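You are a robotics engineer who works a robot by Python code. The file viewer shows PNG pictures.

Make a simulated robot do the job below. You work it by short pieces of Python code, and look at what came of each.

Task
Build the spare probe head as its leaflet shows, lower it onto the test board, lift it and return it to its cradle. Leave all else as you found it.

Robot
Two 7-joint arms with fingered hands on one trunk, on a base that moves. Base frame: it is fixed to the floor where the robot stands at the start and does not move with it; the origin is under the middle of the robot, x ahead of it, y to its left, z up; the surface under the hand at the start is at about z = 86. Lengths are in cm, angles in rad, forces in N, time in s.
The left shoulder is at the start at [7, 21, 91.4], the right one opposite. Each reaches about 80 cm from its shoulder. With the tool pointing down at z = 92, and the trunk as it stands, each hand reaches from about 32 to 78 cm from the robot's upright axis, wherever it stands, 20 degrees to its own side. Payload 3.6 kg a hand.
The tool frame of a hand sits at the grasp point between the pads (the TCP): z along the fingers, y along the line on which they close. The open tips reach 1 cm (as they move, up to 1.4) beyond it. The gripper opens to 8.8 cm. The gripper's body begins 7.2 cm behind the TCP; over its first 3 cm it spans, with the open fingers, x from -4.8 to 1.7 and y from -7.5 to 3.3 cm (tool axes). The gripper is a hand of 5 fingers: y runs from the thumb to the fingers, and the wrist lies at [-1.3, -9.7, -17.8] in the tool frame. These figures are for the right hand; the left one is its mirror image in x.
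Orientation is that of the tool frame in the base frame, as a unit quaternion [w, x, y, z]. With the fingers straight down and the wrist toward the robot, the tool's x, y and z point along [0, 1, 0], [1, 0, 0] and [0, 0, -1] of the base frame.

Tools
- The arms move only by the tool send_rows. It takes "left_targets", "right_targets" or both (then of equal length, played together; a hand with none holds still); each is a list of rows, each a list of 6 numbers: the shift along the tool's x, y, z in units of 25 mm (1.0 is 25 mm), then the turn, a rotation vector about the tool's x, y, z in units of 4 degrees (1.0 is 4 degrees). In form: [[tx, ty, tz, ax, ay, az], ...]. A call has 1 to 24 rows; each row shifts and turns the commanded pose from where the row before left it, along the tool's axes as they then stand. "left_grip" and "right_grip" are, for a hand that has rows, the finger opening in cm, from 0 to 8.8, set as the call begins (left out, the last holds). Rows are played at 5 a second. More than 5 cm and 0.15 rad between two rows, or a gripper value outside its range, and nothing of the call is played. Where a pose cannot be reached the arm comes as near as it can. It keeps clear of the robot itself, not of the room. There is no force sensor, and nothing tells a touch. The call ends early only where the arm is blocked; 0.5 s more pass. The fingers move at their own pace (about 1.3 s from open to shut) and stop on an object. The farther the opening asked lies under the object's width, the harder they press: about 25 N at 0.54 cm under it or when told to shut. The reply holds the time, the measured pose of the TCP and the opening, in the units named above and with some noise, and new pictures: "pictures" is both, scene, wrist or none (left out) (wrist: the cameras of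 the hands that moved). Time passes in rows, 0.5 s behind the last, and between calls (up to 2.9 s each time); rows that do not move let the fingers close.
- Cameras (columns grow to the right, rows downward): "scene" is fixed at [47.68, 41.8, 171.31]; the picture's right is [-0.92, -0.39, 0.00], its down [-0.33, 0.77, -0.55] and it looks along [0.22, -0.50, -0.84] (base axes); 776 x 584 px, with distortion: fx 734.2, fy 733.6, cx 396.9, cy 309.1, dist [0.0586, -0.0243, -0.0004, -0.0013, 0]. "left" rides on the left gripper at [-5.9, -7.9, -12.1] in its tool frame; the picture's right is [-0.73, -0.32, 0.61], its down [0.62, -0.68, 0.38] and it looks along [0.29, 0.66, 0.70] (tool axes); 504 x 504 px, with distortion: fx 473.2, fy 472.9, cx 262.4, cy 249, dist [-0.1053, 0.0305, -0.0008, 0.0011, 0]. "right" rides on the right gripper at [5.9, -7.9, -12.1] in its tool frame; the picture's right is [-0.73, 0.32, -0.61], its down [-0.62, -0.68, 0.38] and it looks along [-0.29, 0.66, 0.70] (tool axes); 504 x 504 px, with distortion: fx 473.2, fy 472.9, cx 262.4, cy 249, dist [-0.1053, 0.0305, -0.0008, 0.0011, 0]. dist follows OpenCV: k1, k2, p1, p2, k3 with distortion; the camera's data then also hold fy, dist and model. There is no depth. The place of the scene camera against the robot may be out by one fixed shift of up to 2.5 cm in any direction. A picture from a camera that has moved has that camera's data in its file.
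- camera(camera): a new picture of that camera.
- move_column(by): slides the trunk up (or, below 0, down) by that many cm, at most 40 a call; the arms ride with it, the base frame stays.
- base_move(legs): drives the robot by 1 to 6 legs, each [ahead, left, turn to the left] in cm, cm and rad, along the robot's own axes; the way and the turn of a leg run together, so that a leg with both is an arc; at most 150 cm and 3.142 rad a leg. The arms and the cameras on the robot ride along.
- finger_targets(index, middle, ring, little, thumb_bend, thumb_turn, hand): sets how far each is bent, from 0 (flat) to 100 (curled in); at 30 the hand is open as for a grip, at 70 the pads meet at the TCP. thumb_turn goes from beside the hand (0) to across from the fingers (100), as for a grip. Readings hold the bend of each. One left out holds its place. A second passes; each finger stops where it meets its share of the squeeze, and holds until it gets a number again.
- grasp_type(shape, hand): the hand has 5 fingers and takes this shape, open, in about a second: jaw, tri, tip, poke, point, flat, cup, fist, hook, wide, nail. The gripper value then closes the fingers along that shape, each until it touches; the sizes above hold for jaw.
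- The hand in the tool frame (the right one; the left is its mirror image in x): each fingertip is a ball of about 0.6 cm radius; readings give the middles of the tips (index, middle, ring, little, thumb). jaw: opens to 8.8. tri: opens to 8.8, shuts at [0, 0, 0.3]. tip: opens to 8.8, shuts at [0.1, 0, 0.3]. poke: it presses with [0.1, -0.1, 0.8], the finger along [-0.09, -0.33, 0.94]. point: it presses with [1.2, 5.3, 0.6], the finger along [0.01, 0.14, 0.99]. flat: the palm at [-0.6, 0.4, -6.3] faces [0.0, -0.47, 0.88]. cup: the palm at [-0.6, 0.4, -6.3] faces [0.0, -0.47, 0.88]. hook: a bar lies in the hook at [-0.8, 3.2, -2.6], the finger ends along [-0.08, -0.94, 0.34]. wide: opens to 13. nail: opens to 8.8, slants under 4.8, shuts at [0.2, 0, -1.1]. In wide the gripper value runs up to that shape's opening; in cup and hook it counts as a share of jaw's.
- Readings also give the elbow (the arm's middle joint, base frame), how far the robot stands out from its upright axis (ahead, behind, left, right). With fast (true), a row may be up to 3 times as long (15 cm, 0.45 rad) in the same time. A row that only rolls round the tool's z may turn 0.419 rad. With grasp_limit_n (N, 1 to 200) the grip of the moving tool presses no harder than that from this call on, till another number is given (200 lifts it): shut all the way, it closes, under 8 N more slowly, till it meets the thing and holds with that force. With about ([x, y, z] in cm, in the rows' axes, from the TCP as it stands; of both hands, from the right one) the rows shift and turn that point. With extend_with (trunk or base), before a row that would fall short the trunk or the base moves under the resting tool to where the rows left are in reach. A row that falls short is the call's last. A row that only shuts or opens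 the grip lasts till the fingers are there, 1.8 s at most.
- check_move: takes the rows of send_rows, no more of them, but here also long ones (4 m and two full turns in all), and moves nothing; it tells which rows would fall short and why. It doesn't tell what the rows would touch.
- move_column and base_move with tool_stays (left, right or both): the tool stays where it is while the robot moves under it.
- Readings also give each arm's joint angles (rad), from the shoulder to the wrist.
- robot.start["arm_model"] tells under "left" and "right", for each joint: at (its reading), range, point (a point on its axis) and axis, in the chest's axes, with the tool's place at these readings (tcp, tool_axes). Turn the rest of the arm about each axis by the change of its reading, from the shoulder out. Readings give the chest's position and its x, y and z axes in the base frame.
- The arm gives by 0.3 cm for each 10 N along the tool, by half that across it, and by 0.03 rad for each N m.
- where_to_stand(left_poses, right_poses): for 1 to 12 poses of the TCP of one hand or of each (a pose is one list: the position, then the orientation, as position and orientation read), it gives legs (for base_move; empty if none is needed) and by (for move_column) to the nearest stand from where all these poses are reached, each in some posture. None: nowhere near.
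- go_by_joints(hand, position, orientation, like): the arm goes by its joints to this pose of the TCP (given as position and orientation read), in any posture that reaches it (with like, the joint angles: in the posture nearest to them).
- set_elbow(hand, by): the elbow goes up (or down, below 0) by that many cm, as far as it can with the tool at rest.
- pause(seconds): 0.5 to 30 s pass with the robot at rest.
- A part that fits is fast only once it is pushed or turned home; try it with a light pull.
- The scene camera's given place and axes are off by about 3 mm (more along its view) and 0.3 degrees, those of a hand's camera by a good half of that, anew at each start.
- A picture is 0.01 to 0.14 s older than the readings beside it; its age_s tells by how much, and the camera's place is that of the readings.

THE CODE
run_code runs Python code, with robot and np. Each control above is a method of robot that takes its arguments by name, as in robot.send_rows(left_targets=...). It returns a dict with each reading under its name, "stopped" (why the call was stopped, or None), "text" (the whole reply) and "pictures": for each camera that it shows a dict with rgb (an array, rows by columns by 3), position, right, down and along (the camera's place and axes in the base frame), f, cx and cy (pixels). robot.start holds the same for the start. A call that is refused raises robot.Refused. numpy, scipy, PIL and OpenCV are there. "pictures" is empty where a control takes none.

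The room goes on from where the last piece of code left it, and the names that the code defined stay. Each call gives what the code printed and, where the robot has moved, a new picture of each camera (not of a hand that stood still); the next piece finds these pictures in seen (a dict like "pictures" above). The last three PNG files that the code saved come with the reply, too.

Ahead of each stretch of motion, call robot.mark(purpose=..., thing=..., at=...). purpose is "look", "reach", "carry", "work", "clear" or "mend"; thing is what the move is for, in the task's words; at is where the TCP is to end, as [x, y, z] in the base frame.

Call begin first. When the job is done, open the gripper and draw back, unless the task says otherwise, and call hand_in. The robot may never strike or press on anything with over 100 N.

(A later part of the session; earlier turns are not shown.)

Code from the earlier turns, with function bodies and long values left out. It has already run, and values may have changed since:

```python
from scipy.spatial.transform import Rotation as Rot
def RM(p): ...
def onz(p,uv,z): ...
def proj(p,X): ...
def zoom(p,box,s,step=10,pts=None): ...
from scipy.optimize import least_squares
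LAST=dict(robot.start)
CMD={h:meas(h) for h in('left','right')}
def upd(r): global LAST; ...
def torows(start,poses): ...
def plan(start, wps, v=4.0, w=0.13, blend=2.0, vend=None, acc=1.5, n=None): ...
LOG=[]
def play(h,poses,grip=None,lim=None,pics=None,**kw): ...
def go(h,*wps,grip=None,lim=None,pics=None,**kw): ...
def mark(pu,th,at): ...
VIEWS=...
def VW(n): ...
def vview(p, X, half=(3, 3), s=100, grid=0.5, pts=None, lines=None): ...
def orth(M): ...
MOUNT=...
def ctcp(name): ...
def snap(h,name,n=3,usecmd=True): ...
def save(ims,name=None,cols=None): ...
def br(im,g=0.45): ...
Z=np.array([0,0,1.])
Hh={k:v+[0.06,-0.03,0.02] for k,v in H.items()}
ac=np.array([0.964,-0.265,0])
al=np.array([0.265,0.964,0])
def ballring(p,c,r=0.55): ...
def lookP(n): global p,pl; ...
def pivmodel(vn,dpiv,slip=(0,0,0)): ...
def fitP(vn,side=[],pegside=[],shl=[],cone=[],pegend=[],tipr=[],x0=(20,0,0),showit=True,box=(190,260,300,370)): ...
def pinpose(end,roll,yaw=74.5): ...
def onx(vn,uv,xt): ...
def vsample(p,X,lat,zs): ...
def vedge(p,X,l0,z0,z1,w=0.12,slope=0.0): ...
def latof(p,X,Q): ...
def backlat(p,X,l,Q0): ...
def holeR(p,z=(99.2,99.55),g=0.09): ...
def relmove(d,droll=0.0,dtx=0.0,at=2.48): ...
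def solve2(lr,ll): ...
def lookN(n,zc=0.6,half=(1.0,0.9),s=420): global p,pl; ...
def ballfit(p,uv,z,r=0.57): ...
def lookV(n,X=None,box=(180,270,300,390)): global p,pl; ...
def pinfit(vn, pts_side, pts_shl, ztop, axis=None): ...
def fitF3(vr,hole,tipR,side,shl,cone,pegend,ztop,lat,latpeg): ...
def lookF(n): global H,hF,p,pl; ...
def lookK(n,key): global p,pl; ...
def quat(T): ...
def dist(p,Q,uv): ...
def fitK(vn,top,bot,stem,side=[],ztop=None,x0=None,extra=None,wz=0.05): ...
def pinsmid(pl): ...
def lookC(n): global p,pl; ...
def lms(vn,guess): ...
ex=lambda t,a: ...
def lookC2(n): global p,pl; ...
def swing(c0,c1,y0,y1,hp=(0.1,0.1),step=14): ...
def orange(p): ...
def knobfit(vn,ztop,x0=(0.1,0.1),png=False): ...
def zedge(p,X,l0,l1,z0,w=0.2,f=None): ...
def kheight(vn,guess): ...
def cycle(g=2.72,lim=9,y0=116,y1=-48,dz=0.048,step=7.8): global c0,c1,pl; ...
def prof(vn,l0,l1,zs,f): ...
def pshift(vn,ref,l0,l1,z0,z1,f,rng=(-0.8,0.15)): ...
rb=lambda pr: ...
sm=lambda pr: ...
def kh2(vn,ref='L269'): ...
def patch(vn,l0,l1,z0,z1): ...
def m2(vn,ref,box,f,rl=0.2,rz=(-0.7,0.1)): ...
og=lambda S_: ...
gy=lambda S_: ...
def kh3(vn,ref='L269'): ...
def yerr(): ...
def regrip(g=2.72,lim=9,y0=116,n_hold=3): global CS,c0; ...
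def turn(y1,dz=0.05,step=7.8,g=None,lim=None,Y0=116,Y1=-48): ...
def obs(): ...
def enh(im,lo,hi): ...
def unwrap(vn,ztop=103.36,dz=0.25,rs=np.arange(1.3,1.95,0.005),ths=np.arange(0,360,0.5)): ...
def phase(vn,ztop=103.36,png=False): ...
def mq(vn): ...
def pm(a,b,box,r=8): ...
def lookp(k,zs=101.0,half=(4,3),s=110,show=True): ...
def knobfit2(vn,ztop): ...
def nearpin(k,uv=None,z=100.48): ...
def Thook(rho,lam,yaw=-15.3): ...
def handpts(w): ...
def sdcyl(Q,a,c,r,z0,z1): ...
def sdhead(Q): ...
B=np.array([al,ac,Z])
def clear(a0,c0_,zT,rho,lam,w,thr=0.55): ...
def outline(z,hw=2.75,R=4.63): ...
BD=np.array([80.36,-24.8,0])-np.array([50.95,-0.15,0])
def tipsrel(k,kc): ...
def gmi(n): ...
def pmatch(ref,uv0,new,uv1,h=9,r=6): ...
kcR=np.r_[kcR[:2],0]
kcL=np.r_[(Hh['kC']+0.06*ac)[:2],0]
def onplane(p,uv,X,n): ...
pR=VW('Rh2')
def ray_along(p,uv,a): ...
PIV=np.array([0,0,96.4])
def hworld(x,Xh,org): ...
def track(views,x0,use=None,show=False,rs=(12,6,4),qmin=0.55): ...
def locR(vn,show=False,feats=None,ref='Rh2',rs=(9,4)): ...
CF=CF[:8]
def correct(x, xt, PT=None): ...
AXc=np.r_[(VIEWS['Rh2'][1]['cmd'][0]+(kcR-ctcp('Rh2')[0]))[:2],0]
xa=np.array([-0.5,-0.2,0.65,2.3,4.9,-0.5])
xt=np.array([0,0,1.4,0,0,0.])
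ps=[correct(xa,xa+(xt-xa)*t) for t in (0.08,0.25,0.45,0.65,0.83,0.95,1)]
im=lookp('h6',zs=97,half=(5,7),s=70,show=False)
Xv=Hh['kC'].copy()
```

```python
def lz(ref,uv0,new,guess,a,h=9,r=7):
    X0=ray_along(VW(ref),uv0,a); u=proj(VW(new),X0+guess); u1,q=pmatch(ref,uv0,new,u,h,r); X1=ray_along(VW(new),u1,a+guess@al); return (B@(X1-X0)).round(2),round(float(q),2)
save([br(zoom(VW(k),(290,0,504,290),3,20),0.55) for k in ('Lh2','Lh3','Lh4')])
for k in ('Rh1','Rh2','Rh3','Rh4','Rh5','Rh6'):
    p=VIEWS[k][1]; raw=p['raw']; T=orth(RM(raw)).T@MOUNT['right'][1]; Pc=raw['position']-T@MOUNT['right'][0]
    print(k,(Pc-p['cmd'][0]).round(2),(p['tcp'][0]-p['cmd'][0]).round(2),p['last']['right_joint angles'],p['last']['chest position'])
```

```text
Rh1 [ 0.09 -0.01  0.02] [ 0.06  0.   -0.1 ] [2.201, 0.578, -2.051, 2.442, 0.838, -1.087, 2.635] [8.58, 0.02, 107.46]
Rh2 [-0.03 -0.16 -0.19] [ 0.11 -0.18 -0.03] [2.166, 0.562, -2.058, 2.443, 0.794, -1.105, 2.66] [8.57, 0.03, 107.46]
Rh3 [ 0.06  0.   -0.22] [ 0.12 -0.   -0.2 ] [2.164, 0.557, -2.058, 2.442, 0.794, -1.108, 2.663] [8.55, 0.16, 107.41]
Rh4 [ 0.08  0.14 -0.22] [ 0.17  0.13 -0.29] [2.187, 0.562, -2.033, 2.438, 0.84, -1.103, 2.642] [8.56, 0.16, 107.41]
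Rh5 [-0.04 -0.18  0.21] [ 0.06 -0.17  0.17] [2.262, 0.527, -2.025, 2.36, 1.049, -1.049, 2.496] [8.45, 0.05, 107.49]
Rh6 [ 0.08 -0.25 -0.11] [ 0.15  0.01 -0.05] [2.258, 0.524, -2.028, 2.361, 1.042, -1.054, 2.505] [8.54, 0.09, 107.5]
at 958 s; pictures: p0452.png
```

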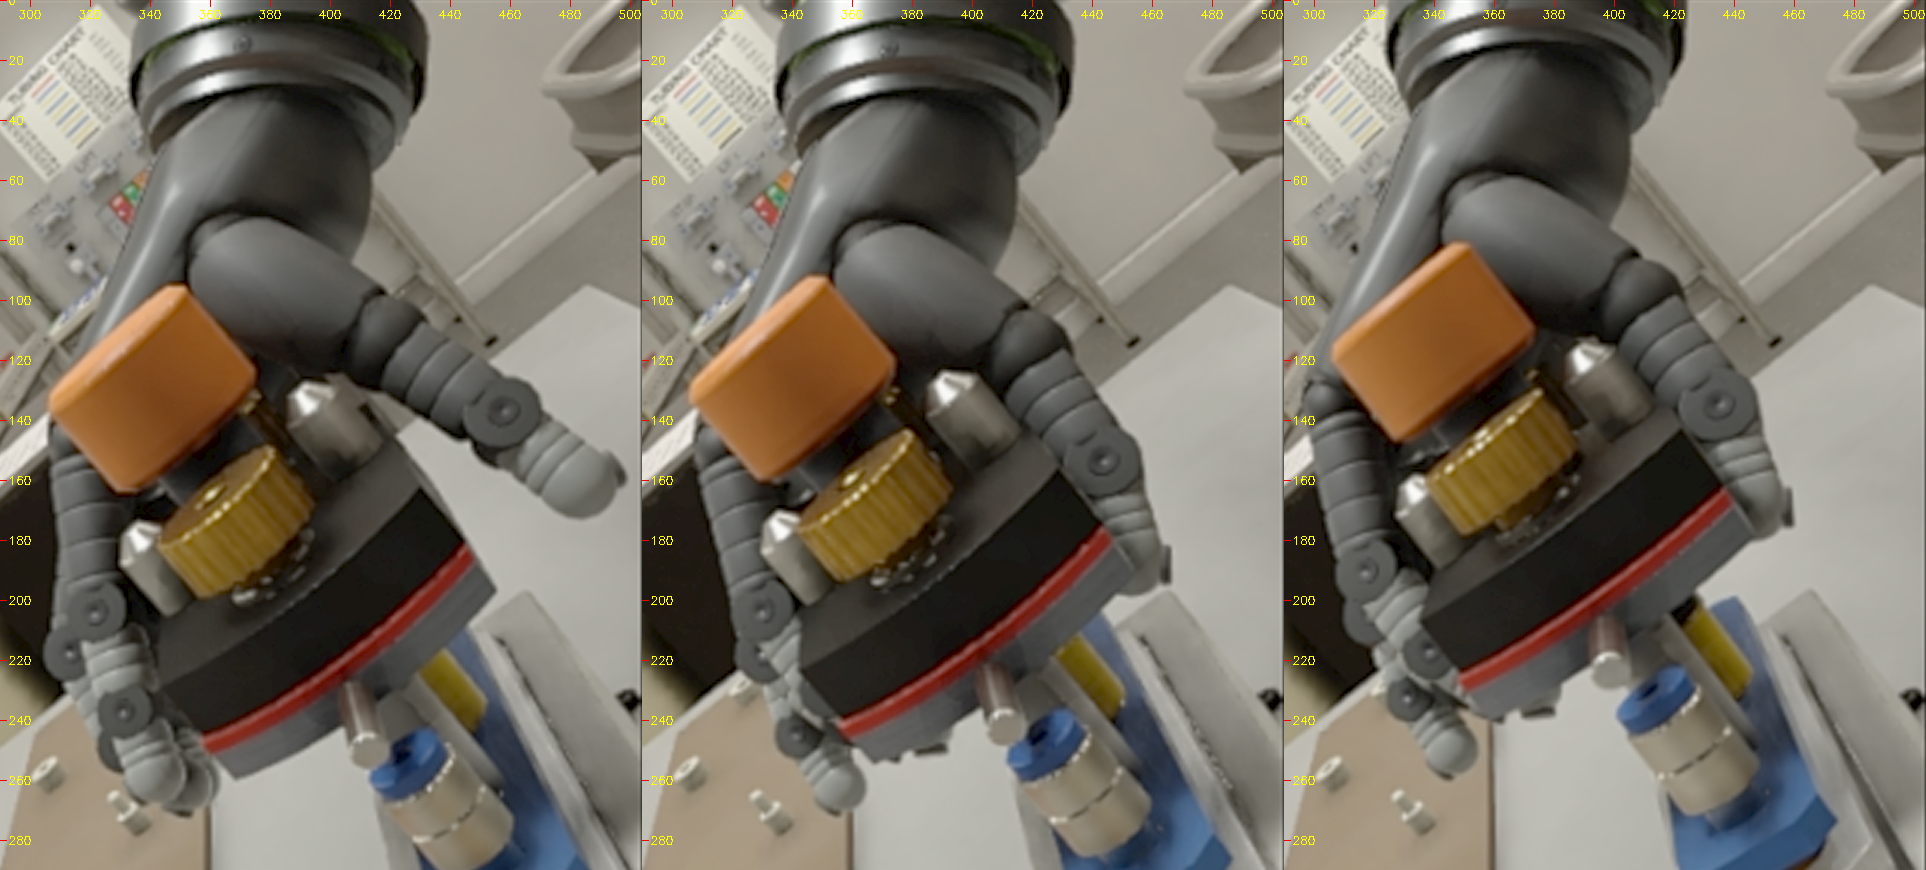

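```python
vs=[(k,p['last']['time'],p['last']['right_gripper_width'],p['last']['right_shape'],round(p['last']['right_position'][2],1)) for k,(h,p) in VIEWS.items() if h=='right' and 'last' in p and (230<p['last']['time']<260 or 715<p['last']['time']<760)]
print(vs)
sel=[v[0] for v in vs if 233<v[1]<241][:4]
save([br(zoom(VW(k),(60,180,400,504),1.4,50),0.7) for k in sel])
```

```text
[('R86', 231.5, 7.15, 'jaw', 87.8), ('R87', 233.1, 5.23, 'jaw', 87.8), ('R88', 234.2, 5.25, 'jaw', 89.2), ('R89', 237.2, 5.25, 'jaw', 100.7), ('R90', 237.9, 5.25, 'jaw', 100.5), ('R91', 239.3, 5.22, 'jaw', 99.6), ('R92', 241.1, 5.14, 'jaw', 97.8), ('R93', 241.9, 7.62, 'jaw', 97.8), ('R94', 243.8, 7.62, 'jaw', 100.6), ('R95', 246.4, 7.62, 'jaw', 90.8), ('R96', 248.8, 5.04, 'jaw', 88.5), ('R97', 250.0, 5.15, 'jaw', 90.0), ('R98', 253.4, 5.16, 'jaw', 101.4), ('R99', 254.6, 5.16, 'jaw', 101.3), ('R100', 255.8, 5.13, 'jaw', 100.3), ('R101', 257.1, 5.14, 'jaw', 98.9), ('R102', 258.3, 7.06, 'jaw', 98.8), ('R253', 715.4, 1.47, 'tri', 102.1), ('R254', 717.9, 0.75, 'tri', 100.0), ('R255', 718.9, 0.69, 'tri', 100.3), ('R256', 723.7, 1.36, 'tri', 100.0), ('R257', 725.1, 0.79, 'tri', 100.0), ('R258', 726.1, 0.82, 'tri', 100.8), ('R260', 730.8, 4.73, 'tri', 94.2), ('R261', 733.5, 2.77, 'tri', 91.6), ('R262', 740.5, 2.68, 'tri', 105.6), ('R263', 741.9, 2.79, 'tri', 103.6), ('R264', 743.3, 2.83, 'tri', 103.2), ('R265', 744.5, 2.88, 'tri', 102.8), ('R266', 748.9, 0.39, 'tri', 105.1), ('R267', 750.2, 0.3, 'tri', 105.0), ('R268', 754.1, 4.05, 'tri', 103.3)]
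at 958 s; pictures: p0453.png
```

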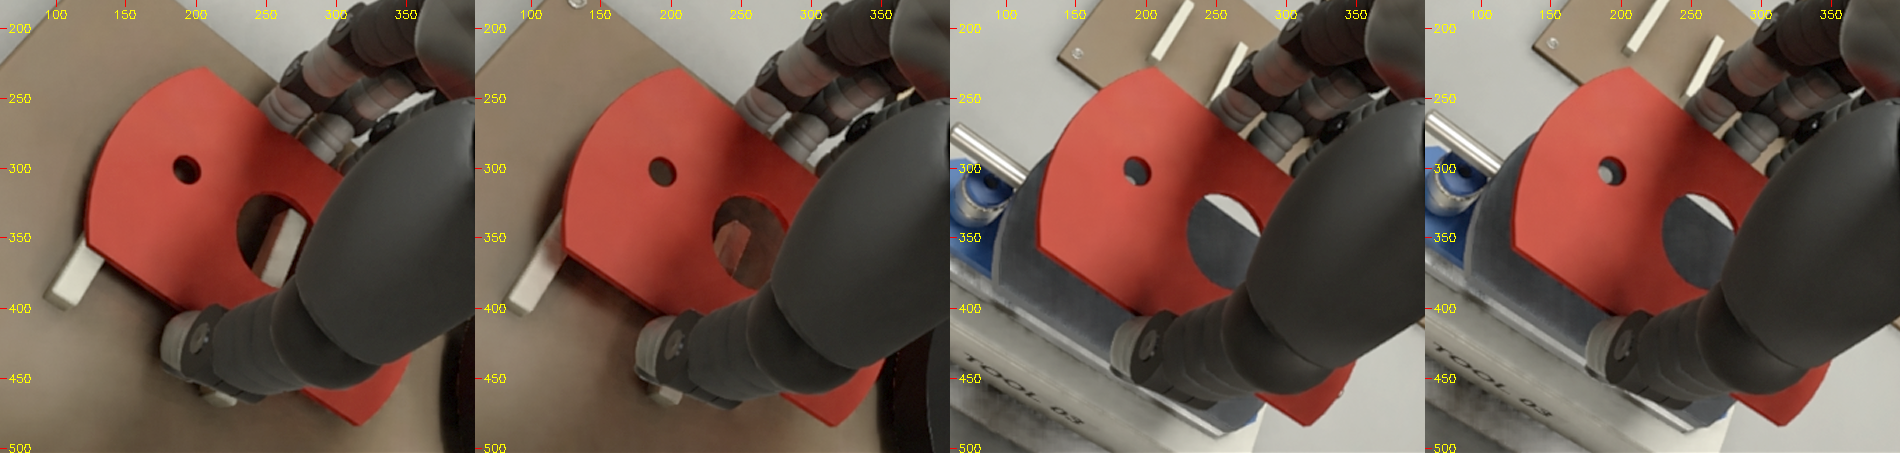

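```python
save([br(zoom(VW(k),(60,180,400,504),1.4,50),0.55) for k in ('R96','R97','R98','R99')])
save([br(zoom(VW(k),(130,230,340,440),2.2,50),0.55) for k in ('R261','R262','R263')])
print([ (a,b,pm(a,b,(120,225,260,370),10)) for a,b in (('R96','R97'),('R97','R98'),('R98','R99'))], pm('R261','R262',(175,280,290,385),12), pm('R262','R263',(175,280,290,385),12))
print([(k,p['last']['time'],p['last']['left_gripper_width']) for k,(h,p) in VIEWS.items() if h=='left' and 'last' in p and 4.5<p['last']['left_gripper_width']<5.7 and p['last']['left_shape']=='jaw'])
```

```text
[('R96', 'R97', array([-1.1 ,  1.79,  0.95])), ('R97', 'R98', array([ 1.95, -1.36,  0.6 ])), ('R98', 'R99', array([-0.1,  0.1,  0.8]))] [-0.96  0.32  0.62] [0.12 0.32 0.87]
[('L78', 213.6, 5.18), ('L79', 215.6, 5.24), ('L80', 219.2, 5.23), ('L81', 220.2, 5.15), ('L82', 221.6, 5.2), ('L83', 223.4, 4.85)]
at 958 s; pictures: p0454.png, p0455.png
```

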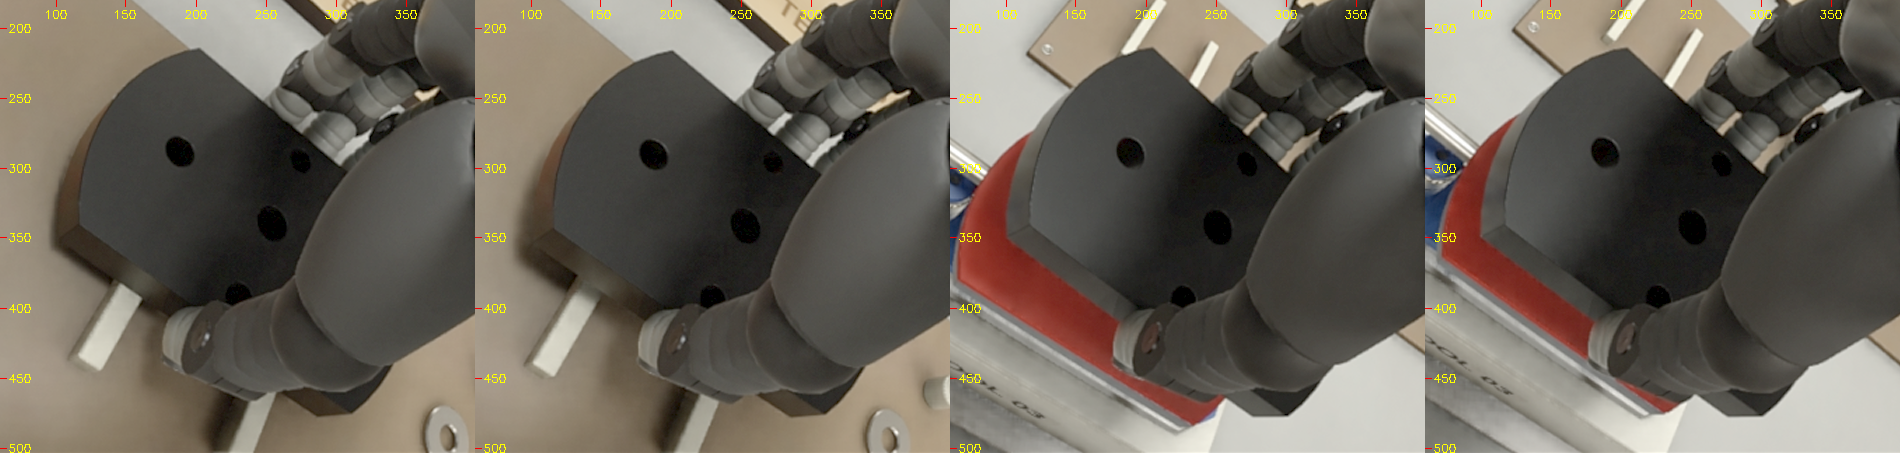

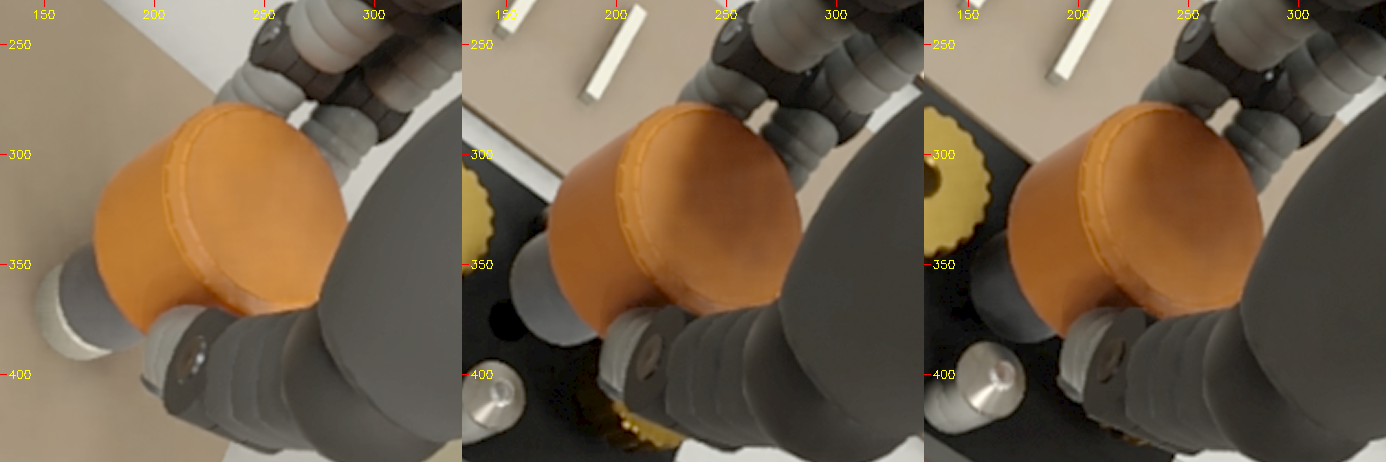

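```python
Pc,Tc=ctcp('Rh2'); pS=VW('Sh2'); pL=VW('Lh2')
def tri2(a,ua,b,ub):
    oa,ob=a['position'],b['position']; da=onz(a,ua,oa[2]-10)-oa; db=onz(b,ub,ob[2]-10)-ob; s=np.linalg.lstsq(np.c_[da,-db],ob-oa,rcond=None)[0]; A_,B_=oa+s[0]*da,ob+s[1]*db; return A_,np.linalg.norm(A_-B_)
ref,e=tri2(pL,(360,165),pS,((1333-1040)/8+450,594/8+300)); print('nut',(B@(ref-kcL)).round(2),e)
for nm,ul,us in (('iPIP',(321.8,203.5),(474.1,338.4)),('iDIP',(331.3,236.7),(462.9,349.0)),('tIP',(457.5,137.5),(533.9,390)),('mPIP',(313.5,218.5),(471.5,326))):
    X_,e=tri2(pL,ul,pS,us); X_=X_-kcL+kcR; print(nm,'head',(B@(X_-kcR)).round(2),'tool',(Tc.T@(X_-Pc)).round(2),round(e,2))
for k,pts in (('Lh3',(('iPIP',(330,204),-0.45),('tIP',(443.7,152.7),-0.3))),):
    for nm,uv,a in pts: print(k,nm,(B@(ray_along(VW(k),uv,a)-kcL)).round(2))
for k in ('Rh4',):
    x=np.array([-0.5,-0.2,0.65,2.3,4.9,-0.5]); P4,T4=VIEWS[k][1]['tcp']; Rm=Rot.from_rotvec(np.radians(x[3])*al*-1+np.radians(x[4])*ac+np.radians(x[5])*Z).as_matrix()
    print('hand in head frame at knob contact',(B@(Rm.T@(P4-(kcR+PIV+B.T@x[:3])))+PIV).round(2))
```

```text
nut [  2.61  -0.01 100.5 ] 0.02819083062423088
iPIP head [-0.86  3.82 99.47] tool [ 1.16  3.89 -3.31] 0.17
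iDIP head [ 0.13  4.52 97.68] tool [ 0.9   4.53 -1.26] 0.16
tIP head [-0.54 -4.64 97.56] tool [ 0.48 -4.63 -1.8 ] 0.07
mPIP head [-2.46  5.36 98.69] tool [-0.62  5.4  -3.59] 0.06
Lh3 iPIP [-0.45  3.34 99.19]
Lh3 tIP [-0.3  -3.57 97.4 ]
hand in head frame at knob contact [ 0.9   0.3  96.22]
at 958 s; pictures: none, as the robot has not moved
```

```python
TH=Thook(31,0); PHk=AXc+0.14*al-0.06*ac+[0,0,95.65]
mark('mend','probe head, deeper grip under its plate stack',PHk)
go('right',(PHk+[0,0,0.9],TH),(PHk,TH),v=0.6,acc=0.4,blend=0.6)
im=lookp('h7',zs=98,half=(6.5,6),s=75,show=False); z,kc=nearpin('Rh7'); tipsrel('Rh7',kc)
print(track(['Lh7'],np.zeros(6)))
save([im,br(zoom(VW('Rh7'),(50,50,504,504),2,50),0.5)])
```

```text
right t 959.3 p [50.87 -0.11 95.84] yaw -15.1 err [-0.008 -0.09   0.19 ] rot [0.08 0.4  0.15] w 7.66 q [2.204, 0.52, -2.051, 2.396, 0.953, -1.086, 2.566] cz 107.5
  tips [[0.52, 4.47, 0.45], [-1.01, 4.53, 0.28], [-2.34, 4.51, 0.02], [-3.6, 4.54, -1.39], [0.0, -4.64, 0.22]] bend [34.0, 35.0, 34.0, 35.0, 35.0, 98.0]
Rh7 axis rel along -0.13 across 0.06
index along 0.82 across 4.40 z 95.62
middle along -0.58 across 4.46 z 94.98
ring along -1.85 across 4.45 z 94.52
little along -3.66 across 4.49 z 95.08
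thumb along 0.23 across -4.70 z 95.60
(array([ 0.02, -0.09, -0.  , -0.08,  0.01, -0.31]), 15, 0.16)
at 959 s; pictures: scene, right, p0456.png
```

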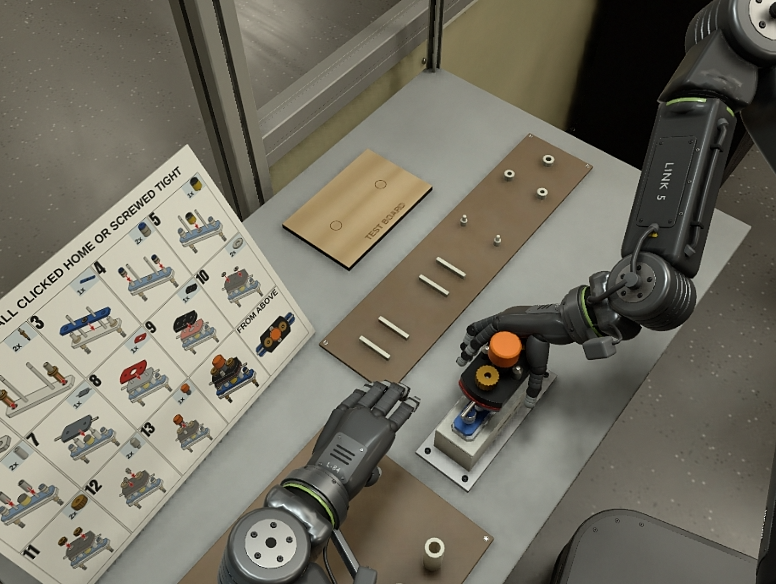

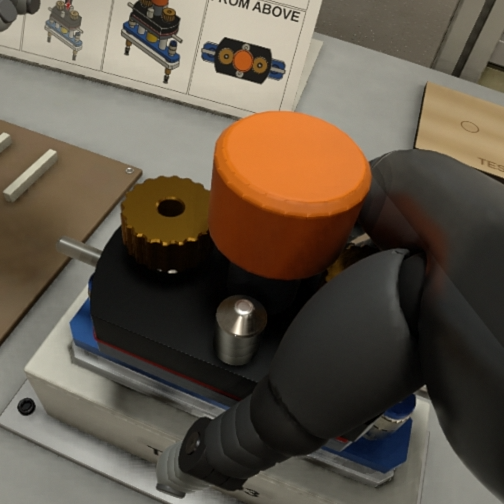

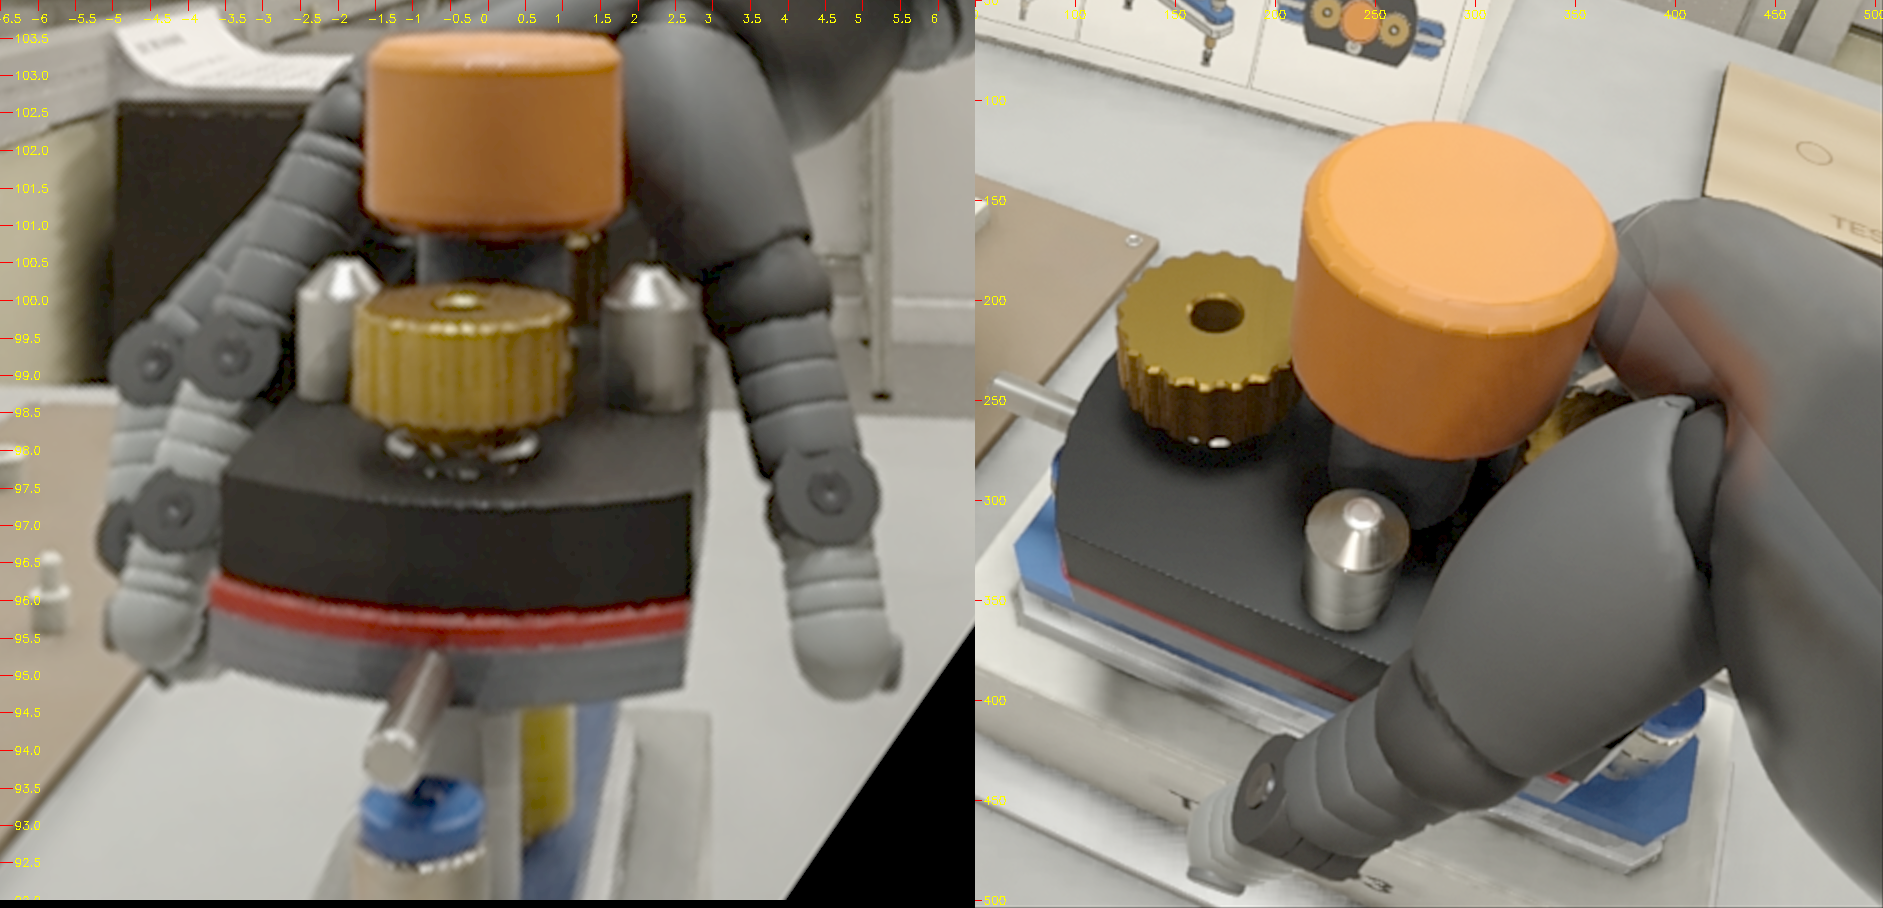

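```python
mark('reach','probe head, under its plate stack',PHk)
r=upd(robot.finger_targets(index=85,middle=85,thumb_bend=85,ring=22,little=22,hand='right')); print(r['time'],r['right_bend'],r['right_fingertips'])
r=upd(robot.pause(seconds=0.8)); print(r['time'],r['right_bend'])
im=lookp('h8',zs=96.5,half=(6.5,7.5),s=70,show=False)
for v in (['Rh8'],['Lh8']): print(v,track(v,[0,0,0.2,0,1,0],show=False))
save([im,br(zoom(VW('Rh8'),(0,0,504,504),2,50),0.6)])
```

```text
960.6 [40.0, 58.0, 22.0, 21.0, 60.0, 99.0] [[0.81, 3.7, 0.55], [-1.07, 1.98, 0.16], [-2.45, 6.02, -0.42], [-3.78, 5.3, -1.85], [0.28, -1.81, 0.27]]
961.4 [41.0, 60.0, 22.0, 21.0, 55.0, 99.0]
right t 961.4 p [51.05 -0.1  95.63] yaw -12.7 err [ 0.172 -0.08  -0.02 ] rot [-0.34 -0.32  2.64] w 3.9 q [2.204, 0.534, -2.059, 2.396, 0.929, -1.058, 2.527] cz 107.48
  tips [[0.9, 3.49, 0.5], [-1.0, 1.81, 0.2], [-2.45, 6.02, -0.42], [-3.78, 5.3, -1.85], [0.28, -1.81, 0.27]] bend [41.0, 60.0, 22.0, 21.0, 55.0, 99.0]
['Rh8'] (array([-0.11,  0.12,  0.07, -1.39,  1.95, -1.22]), 4, 0.78)
['Lh8'] (array([-0.09,  0.48,  0.12, -6.15, -0.23, -1.76]), 13, 0.63)
at 963 s; pictures: scene, right, p0457.png
```

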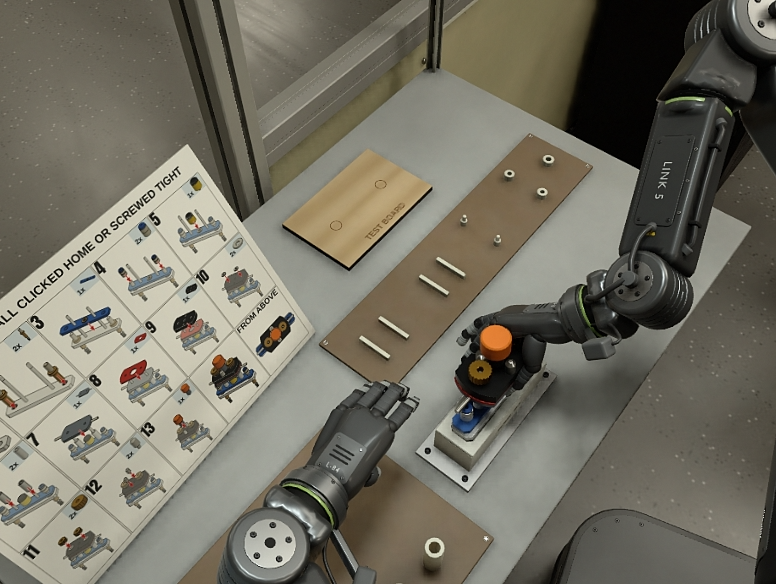

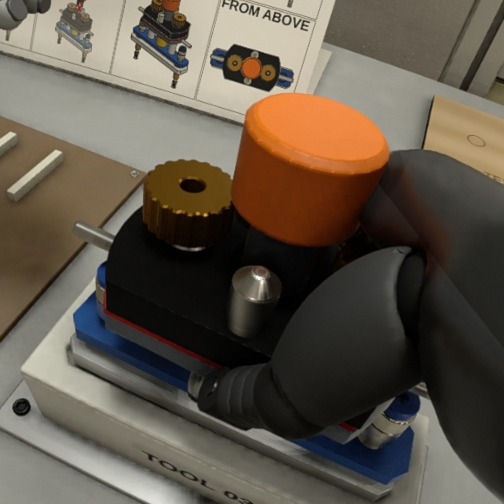

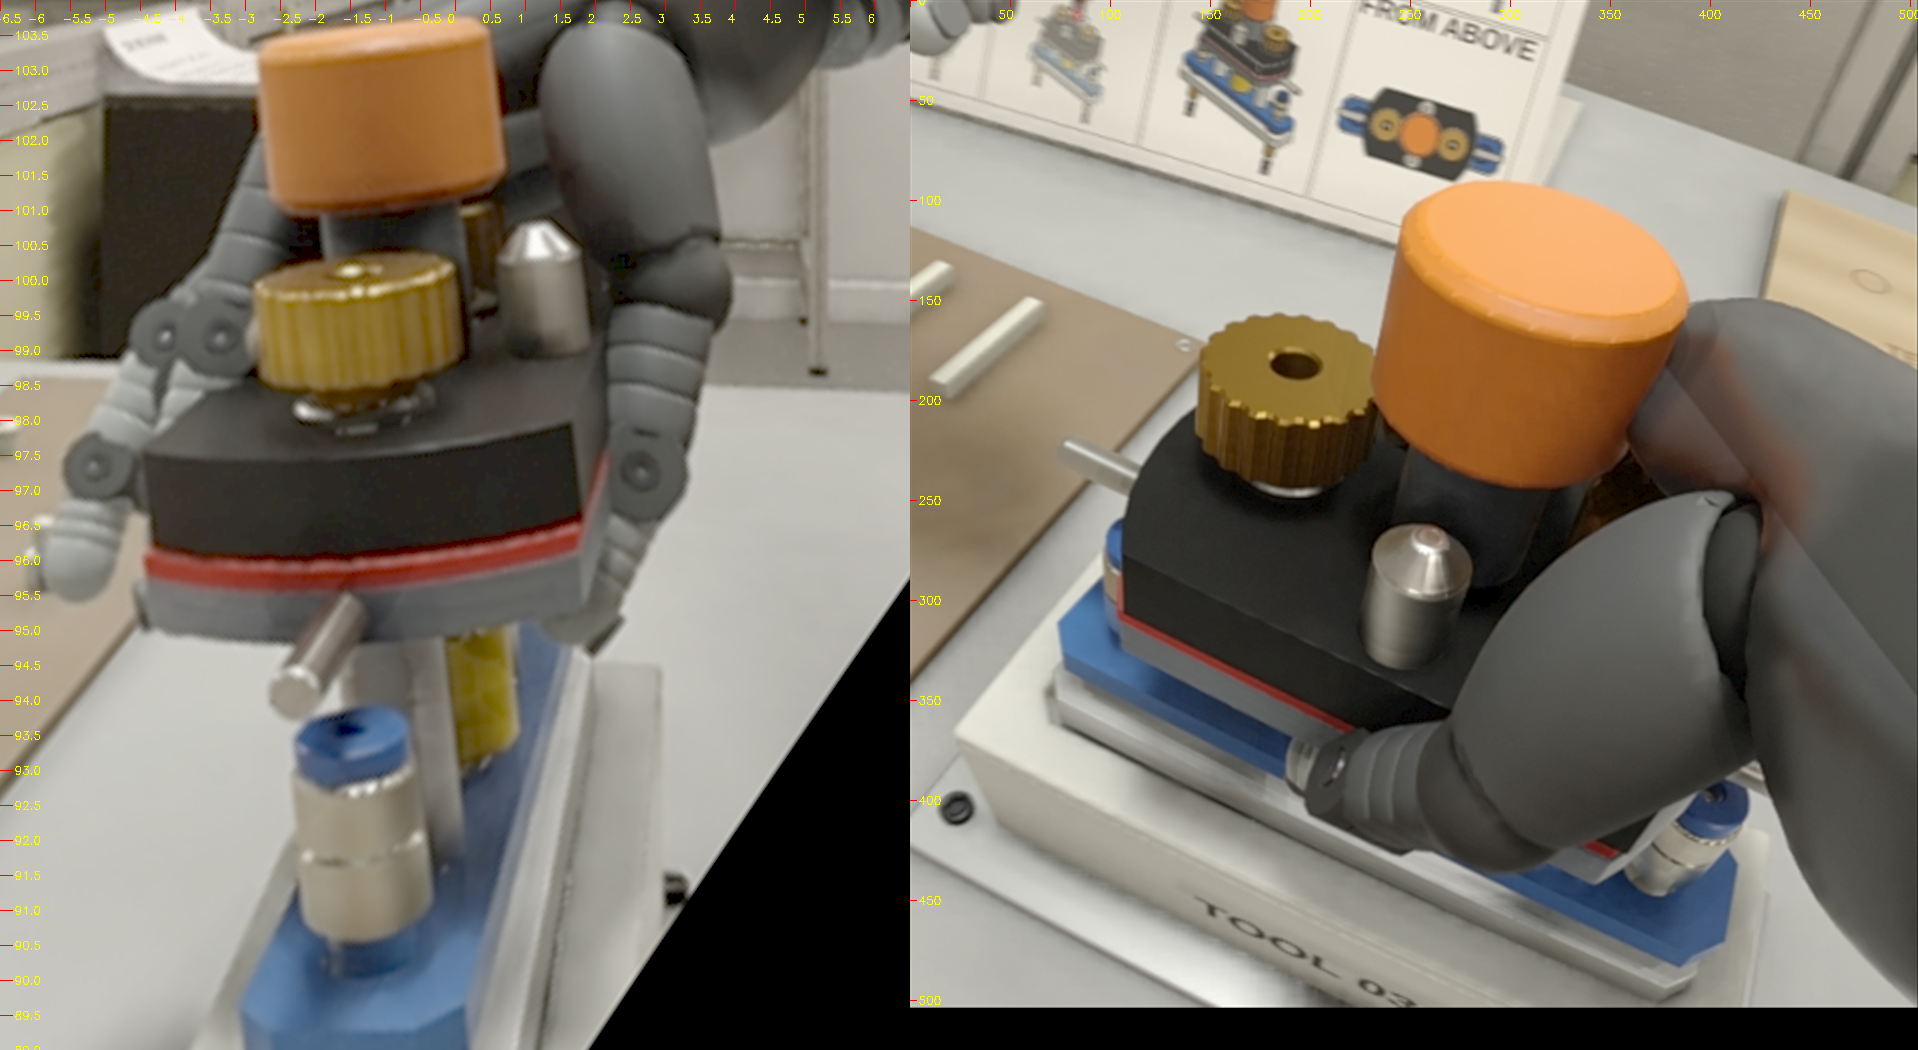

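```python
mark('mend','probe head, let it settle',PHk)
r=upd(robot.finger_targets(index=38,middle=42,thumb_bend=40,hand='right')); print(r['time'],r['right_bend'],r['right_fingertips'])
im=lookp('h9',zs=97,half=(6.5,7),s=70,show=False)
print(track(['Lh9'],np.zeros(6),show=True))
Xv=Hh['kC'].copy(); Xv[2]=99.8
save([im]); save([br(vview(VW(k),Xv,(3.2,1.9),150,0.5),0.45) for k in ('Lh7','Lh9')])
```

```text
963.9 [38.0, 42.0, 22.0, 21.0, 42.0, 98.0] [[0.53, 4.17, 0.31], [-0.9, 3.68, 0.28], [-2.45, 6.02, -0.42], [-3.78, 5.3, -1.85], [0.04, -4.02, 0.21]]
right t 963.9 p [50.99 -0.01 95.74] yaw -15.2 err [0.112 0.01  0.09 ] rot [-0.1   0.26  0.1 ] w 6.69 q [2.201, 0.518, -2.051, 2.396, 0.948, -1.091, 2.571] cz 107.44
  tips [[0.53, 4.17, 0.31], [-0.9, 3.68, 0.28], [-2.45, 6.02, -0.42], [-3.78, 5.3, -1.85], [0.04, -4.02, 0.21]] bend [38.0, 42.0, 22.0, 21.0, 42.0, 98.0]
[('l0', 0.97, 0.3), ('l1', 0.9, 0.4), ('l3', 0.99, 0.3), ('l4', 0.96, 0.3), ('l5', 0.97, 0.5), ('l6', 0.95, 0.4), ('l8', 0.94, 0.1), ('l10', 0.92, 0.7), ('l11', 0.93, 0.9), ('l12', 0.82, 0.3), ('l13', 0.87, 0.1), ('l14', 0.93, 0.2)]
(array([-0.03, -0.13,  0.02, -0.23, -0.26, -1.26]), 12, 0.31)
at 965 s; pictures: scene, right, p0458.png, p0459.png
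```

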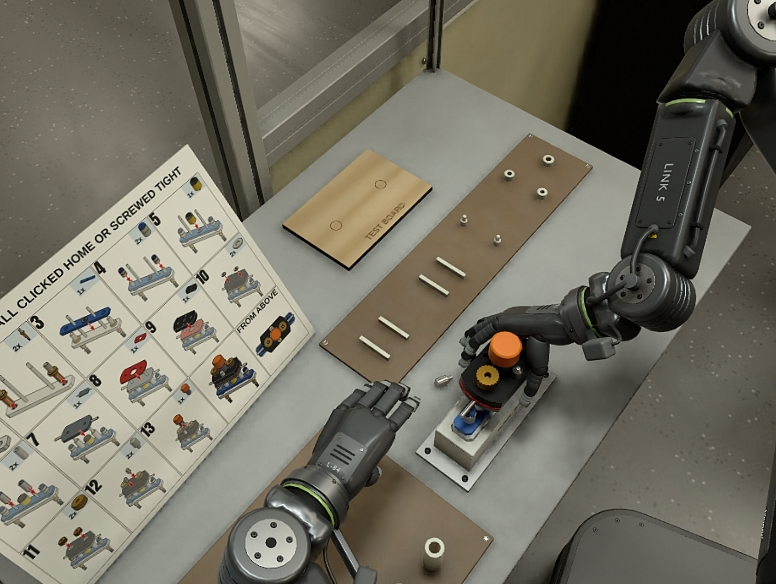

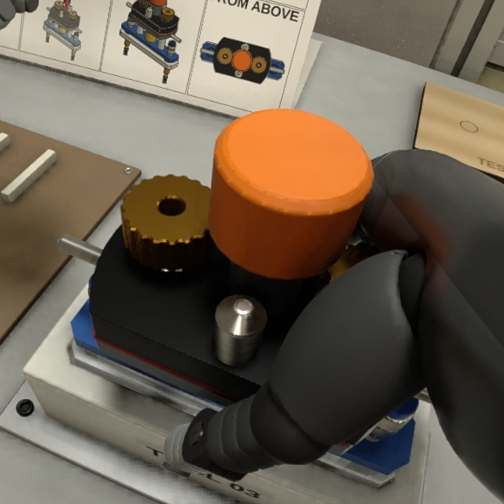

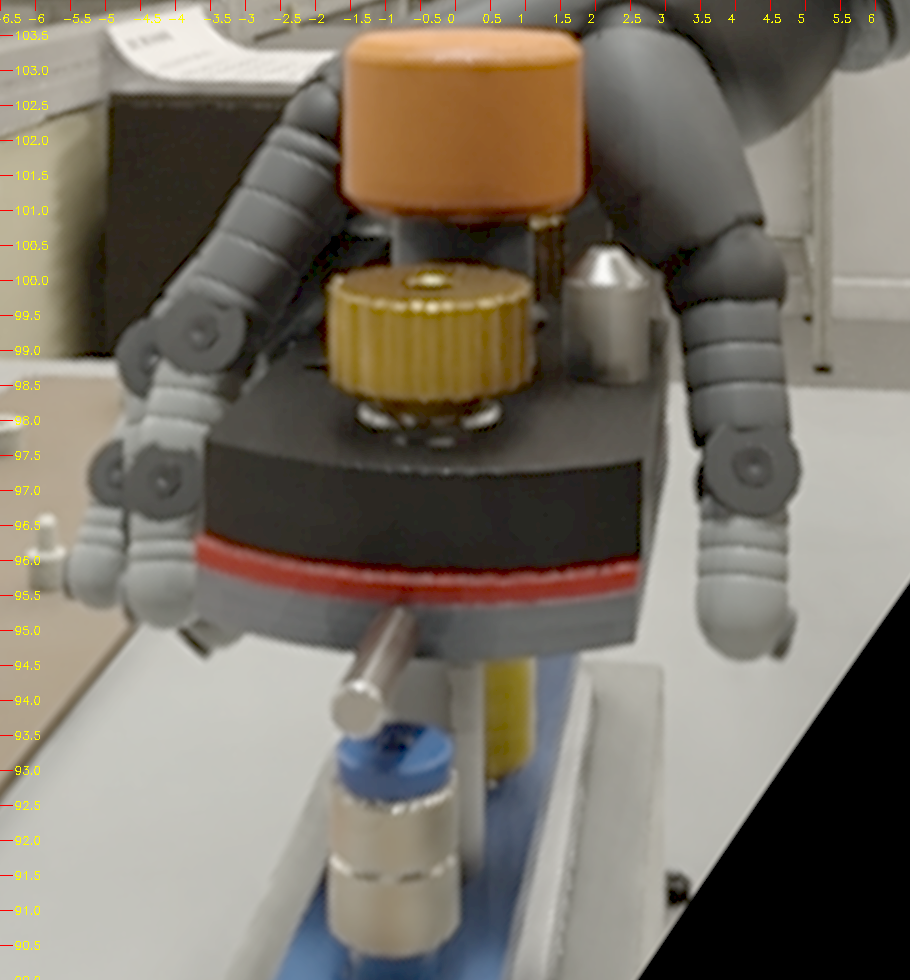

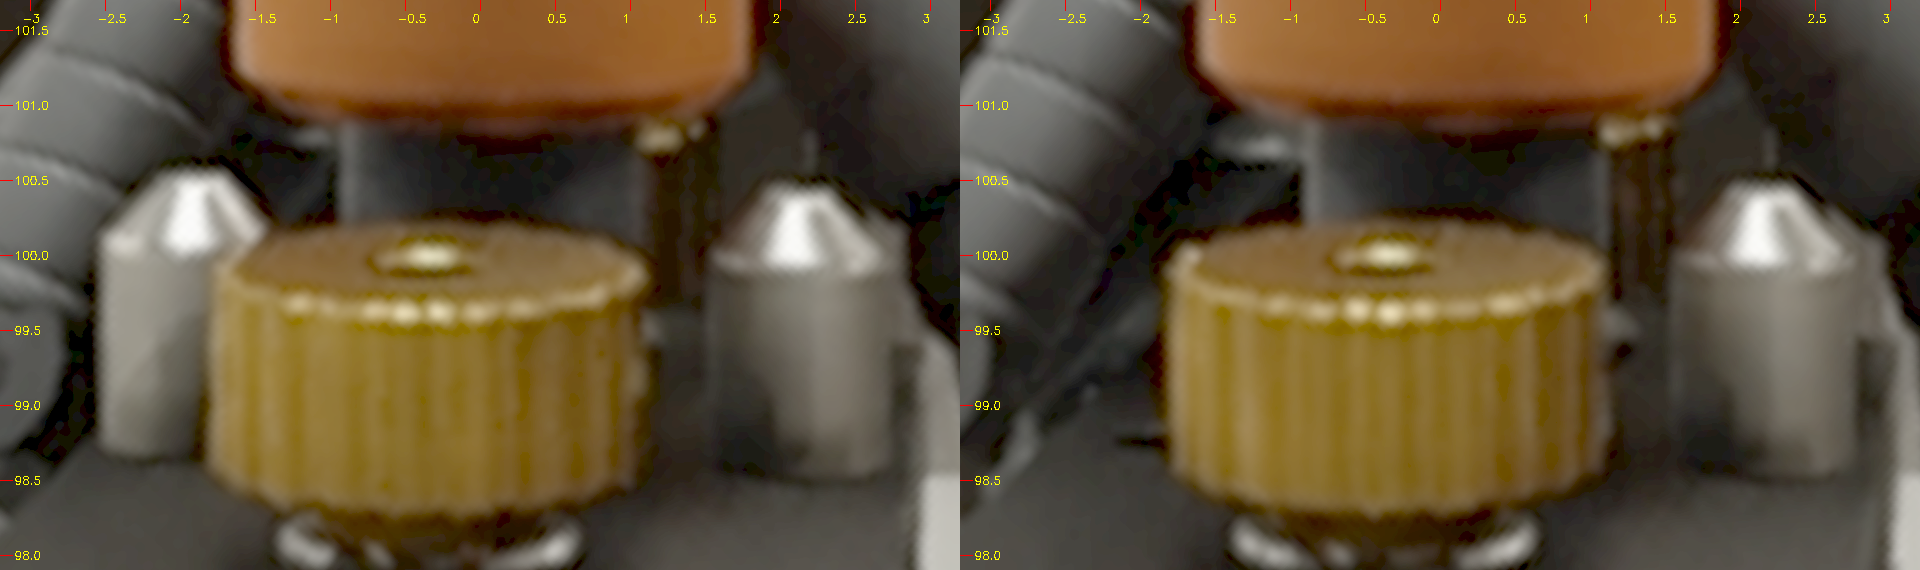

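```python
snap('scene','Sh9',12); save([br(zoom(VW('Sh9'),(400,340,500,420),9,10),0.7)])
TH=Thook(45,1); PHk=AXc+(-0.1-0.03)*al-0.1*ac+[0,0,95.88]
ps=plan(CMD['right'],[(PHk,TH)],v=1,w=0.05,acc=0.5)
ps2=[ps[-1],(PHk+[0,0,8],TH)]+[(PHk+BD*t+[0,0,8-4*t],TH) for t in np.linspace(0.1,1,10)]+[(PHk+BD-[0,0,0.8],TH),(PHk+BD+[1.5,0,-0.8],TH)]
r=robot.check_move(right_targets=torows(CMD['right'],ps2)); print(r['text'][:300]); print(len(ps))
print(clear(-0.1,0,95.78,45,1,5.0,thr=0.9))
```

```text
every row is in reach
right fingertips at the last pose, as now bent (base frame): [[85.9, -25.3, 95.0], [85.2, -26.2, 94.0], [87.0, -28.3, 93.4], [85.8, -30.1, 93.5], [78.0, -23.5, 94.9]]
7
(['indexP-stack 0.16', 'indexM-stack 0.29', 'indexD-stack -0.07', 'middleP-stack -0.03', 'middleM-stack 0.39', 'middleD-stack 0.54', 'ringP-stack 0.04', 'ringM-stack 0.15', 'littleP-stack 0.54', 'littleP-spin 0.32', 'littleM-stack 0.57', 'thenar-nut 0.70', 'thenar-stack 0.13', 'thumbP-stack 0.12', 'thumbD-stack 0.07', 'palm-nut 0.16', 'palm-stack 0.84', 'palm-spin 0.46'], {'indexD': [0.49, 3.1, 95.85], 'middleD': [-0.5, 3.08, 94.86], 'ringD': [-1.75, 3.07, 94.13], 'littleD': [-3.36, 3.07, 93.9], 'thumbD': [0.14, -3.25, 95.59]})
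at 966 s; pictures: scene, p0460.png
```

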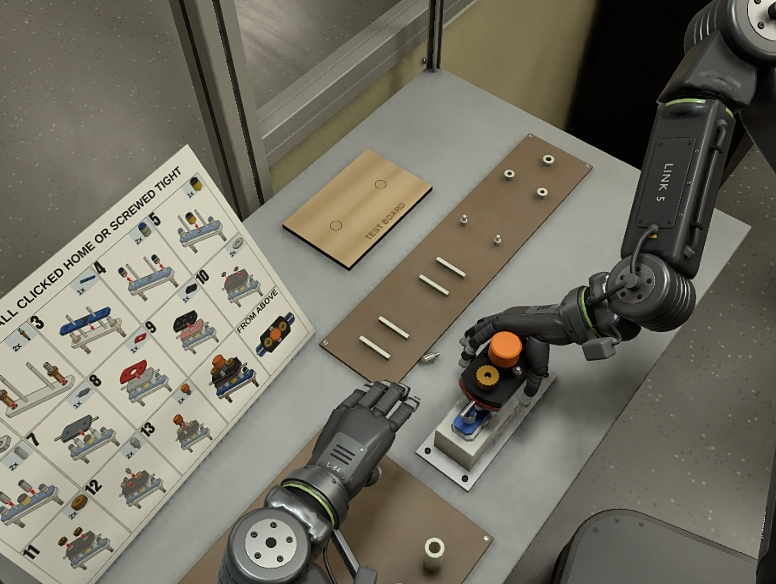

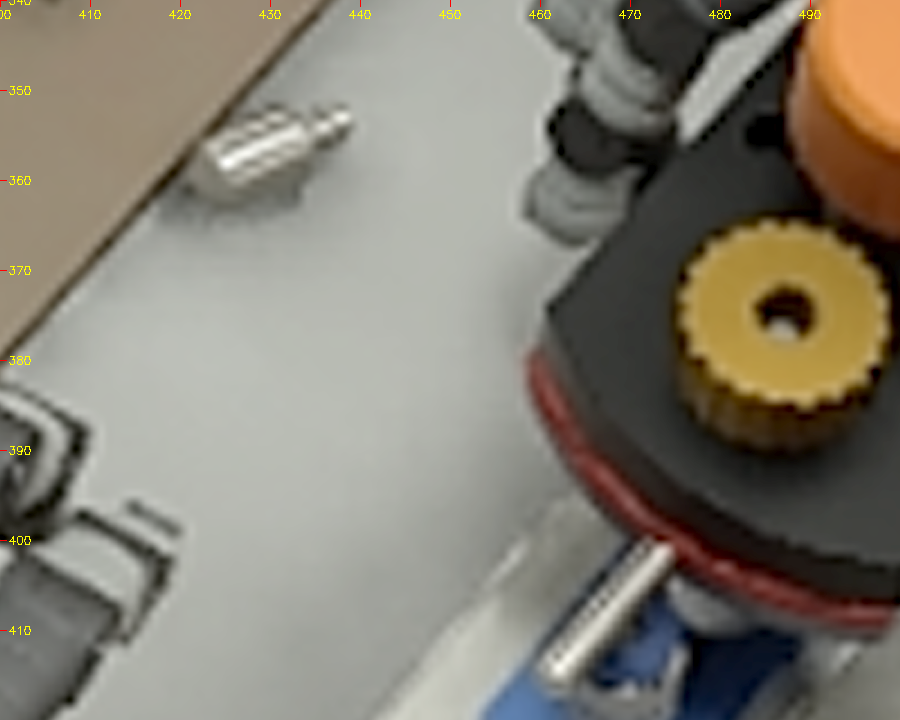

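```python
mark('mend','probe head, try the grip under its plate stack',PHk)
play('right',ps)
im=lookp('h10',zs=97.5,half=(6.5,6.5),s=72,show=False); z,kc=nearpin('Rh10'); tipsrel('Rh10',kc)
print(track(['Lh10'],np.zeros(6)))
save([im,br(zoom(VW('Rh10'),(0,30,504,504),2,50),0.5)])
```

```text
right t 967.6 p [50.87 -0.29 95.88] yaw -15.1 err [ 0.103 -0.02   0.   ] rot [0.01 0.16 0.21] w 6.63 q [1.97, 0.707, -1.953, 2.484, 0.644, -1.101, 2.669] cz 107.48
  tips [[0.53, 4.17, 0.31], [-0.9, 3.68, 0.28], [-2.45, 6.02, -0.42], [-3.78, 5.3, -1.85], [0.08, -3.91, 0.31]] bend [38.0, 42.0, 22.0, 21.0, 44.0, 98.0]
Rh10 axis rel along 0.13 across 0.14
index along 0.48 across 4.02 z 95.95
middle along -0.56 across 3.52 z 94.97
ring along -2.14 across 5.85 z 94.32
little along -4.10 across 5.14 z 94.41
thumb along 0.13 across -4.06 z 95.80
(array([-0.01, -0.13,  0.02, -0.13, -0.38, -1.23]), 12, 0.24)
at 968 s; pictures: scene, right, p0461.png
```

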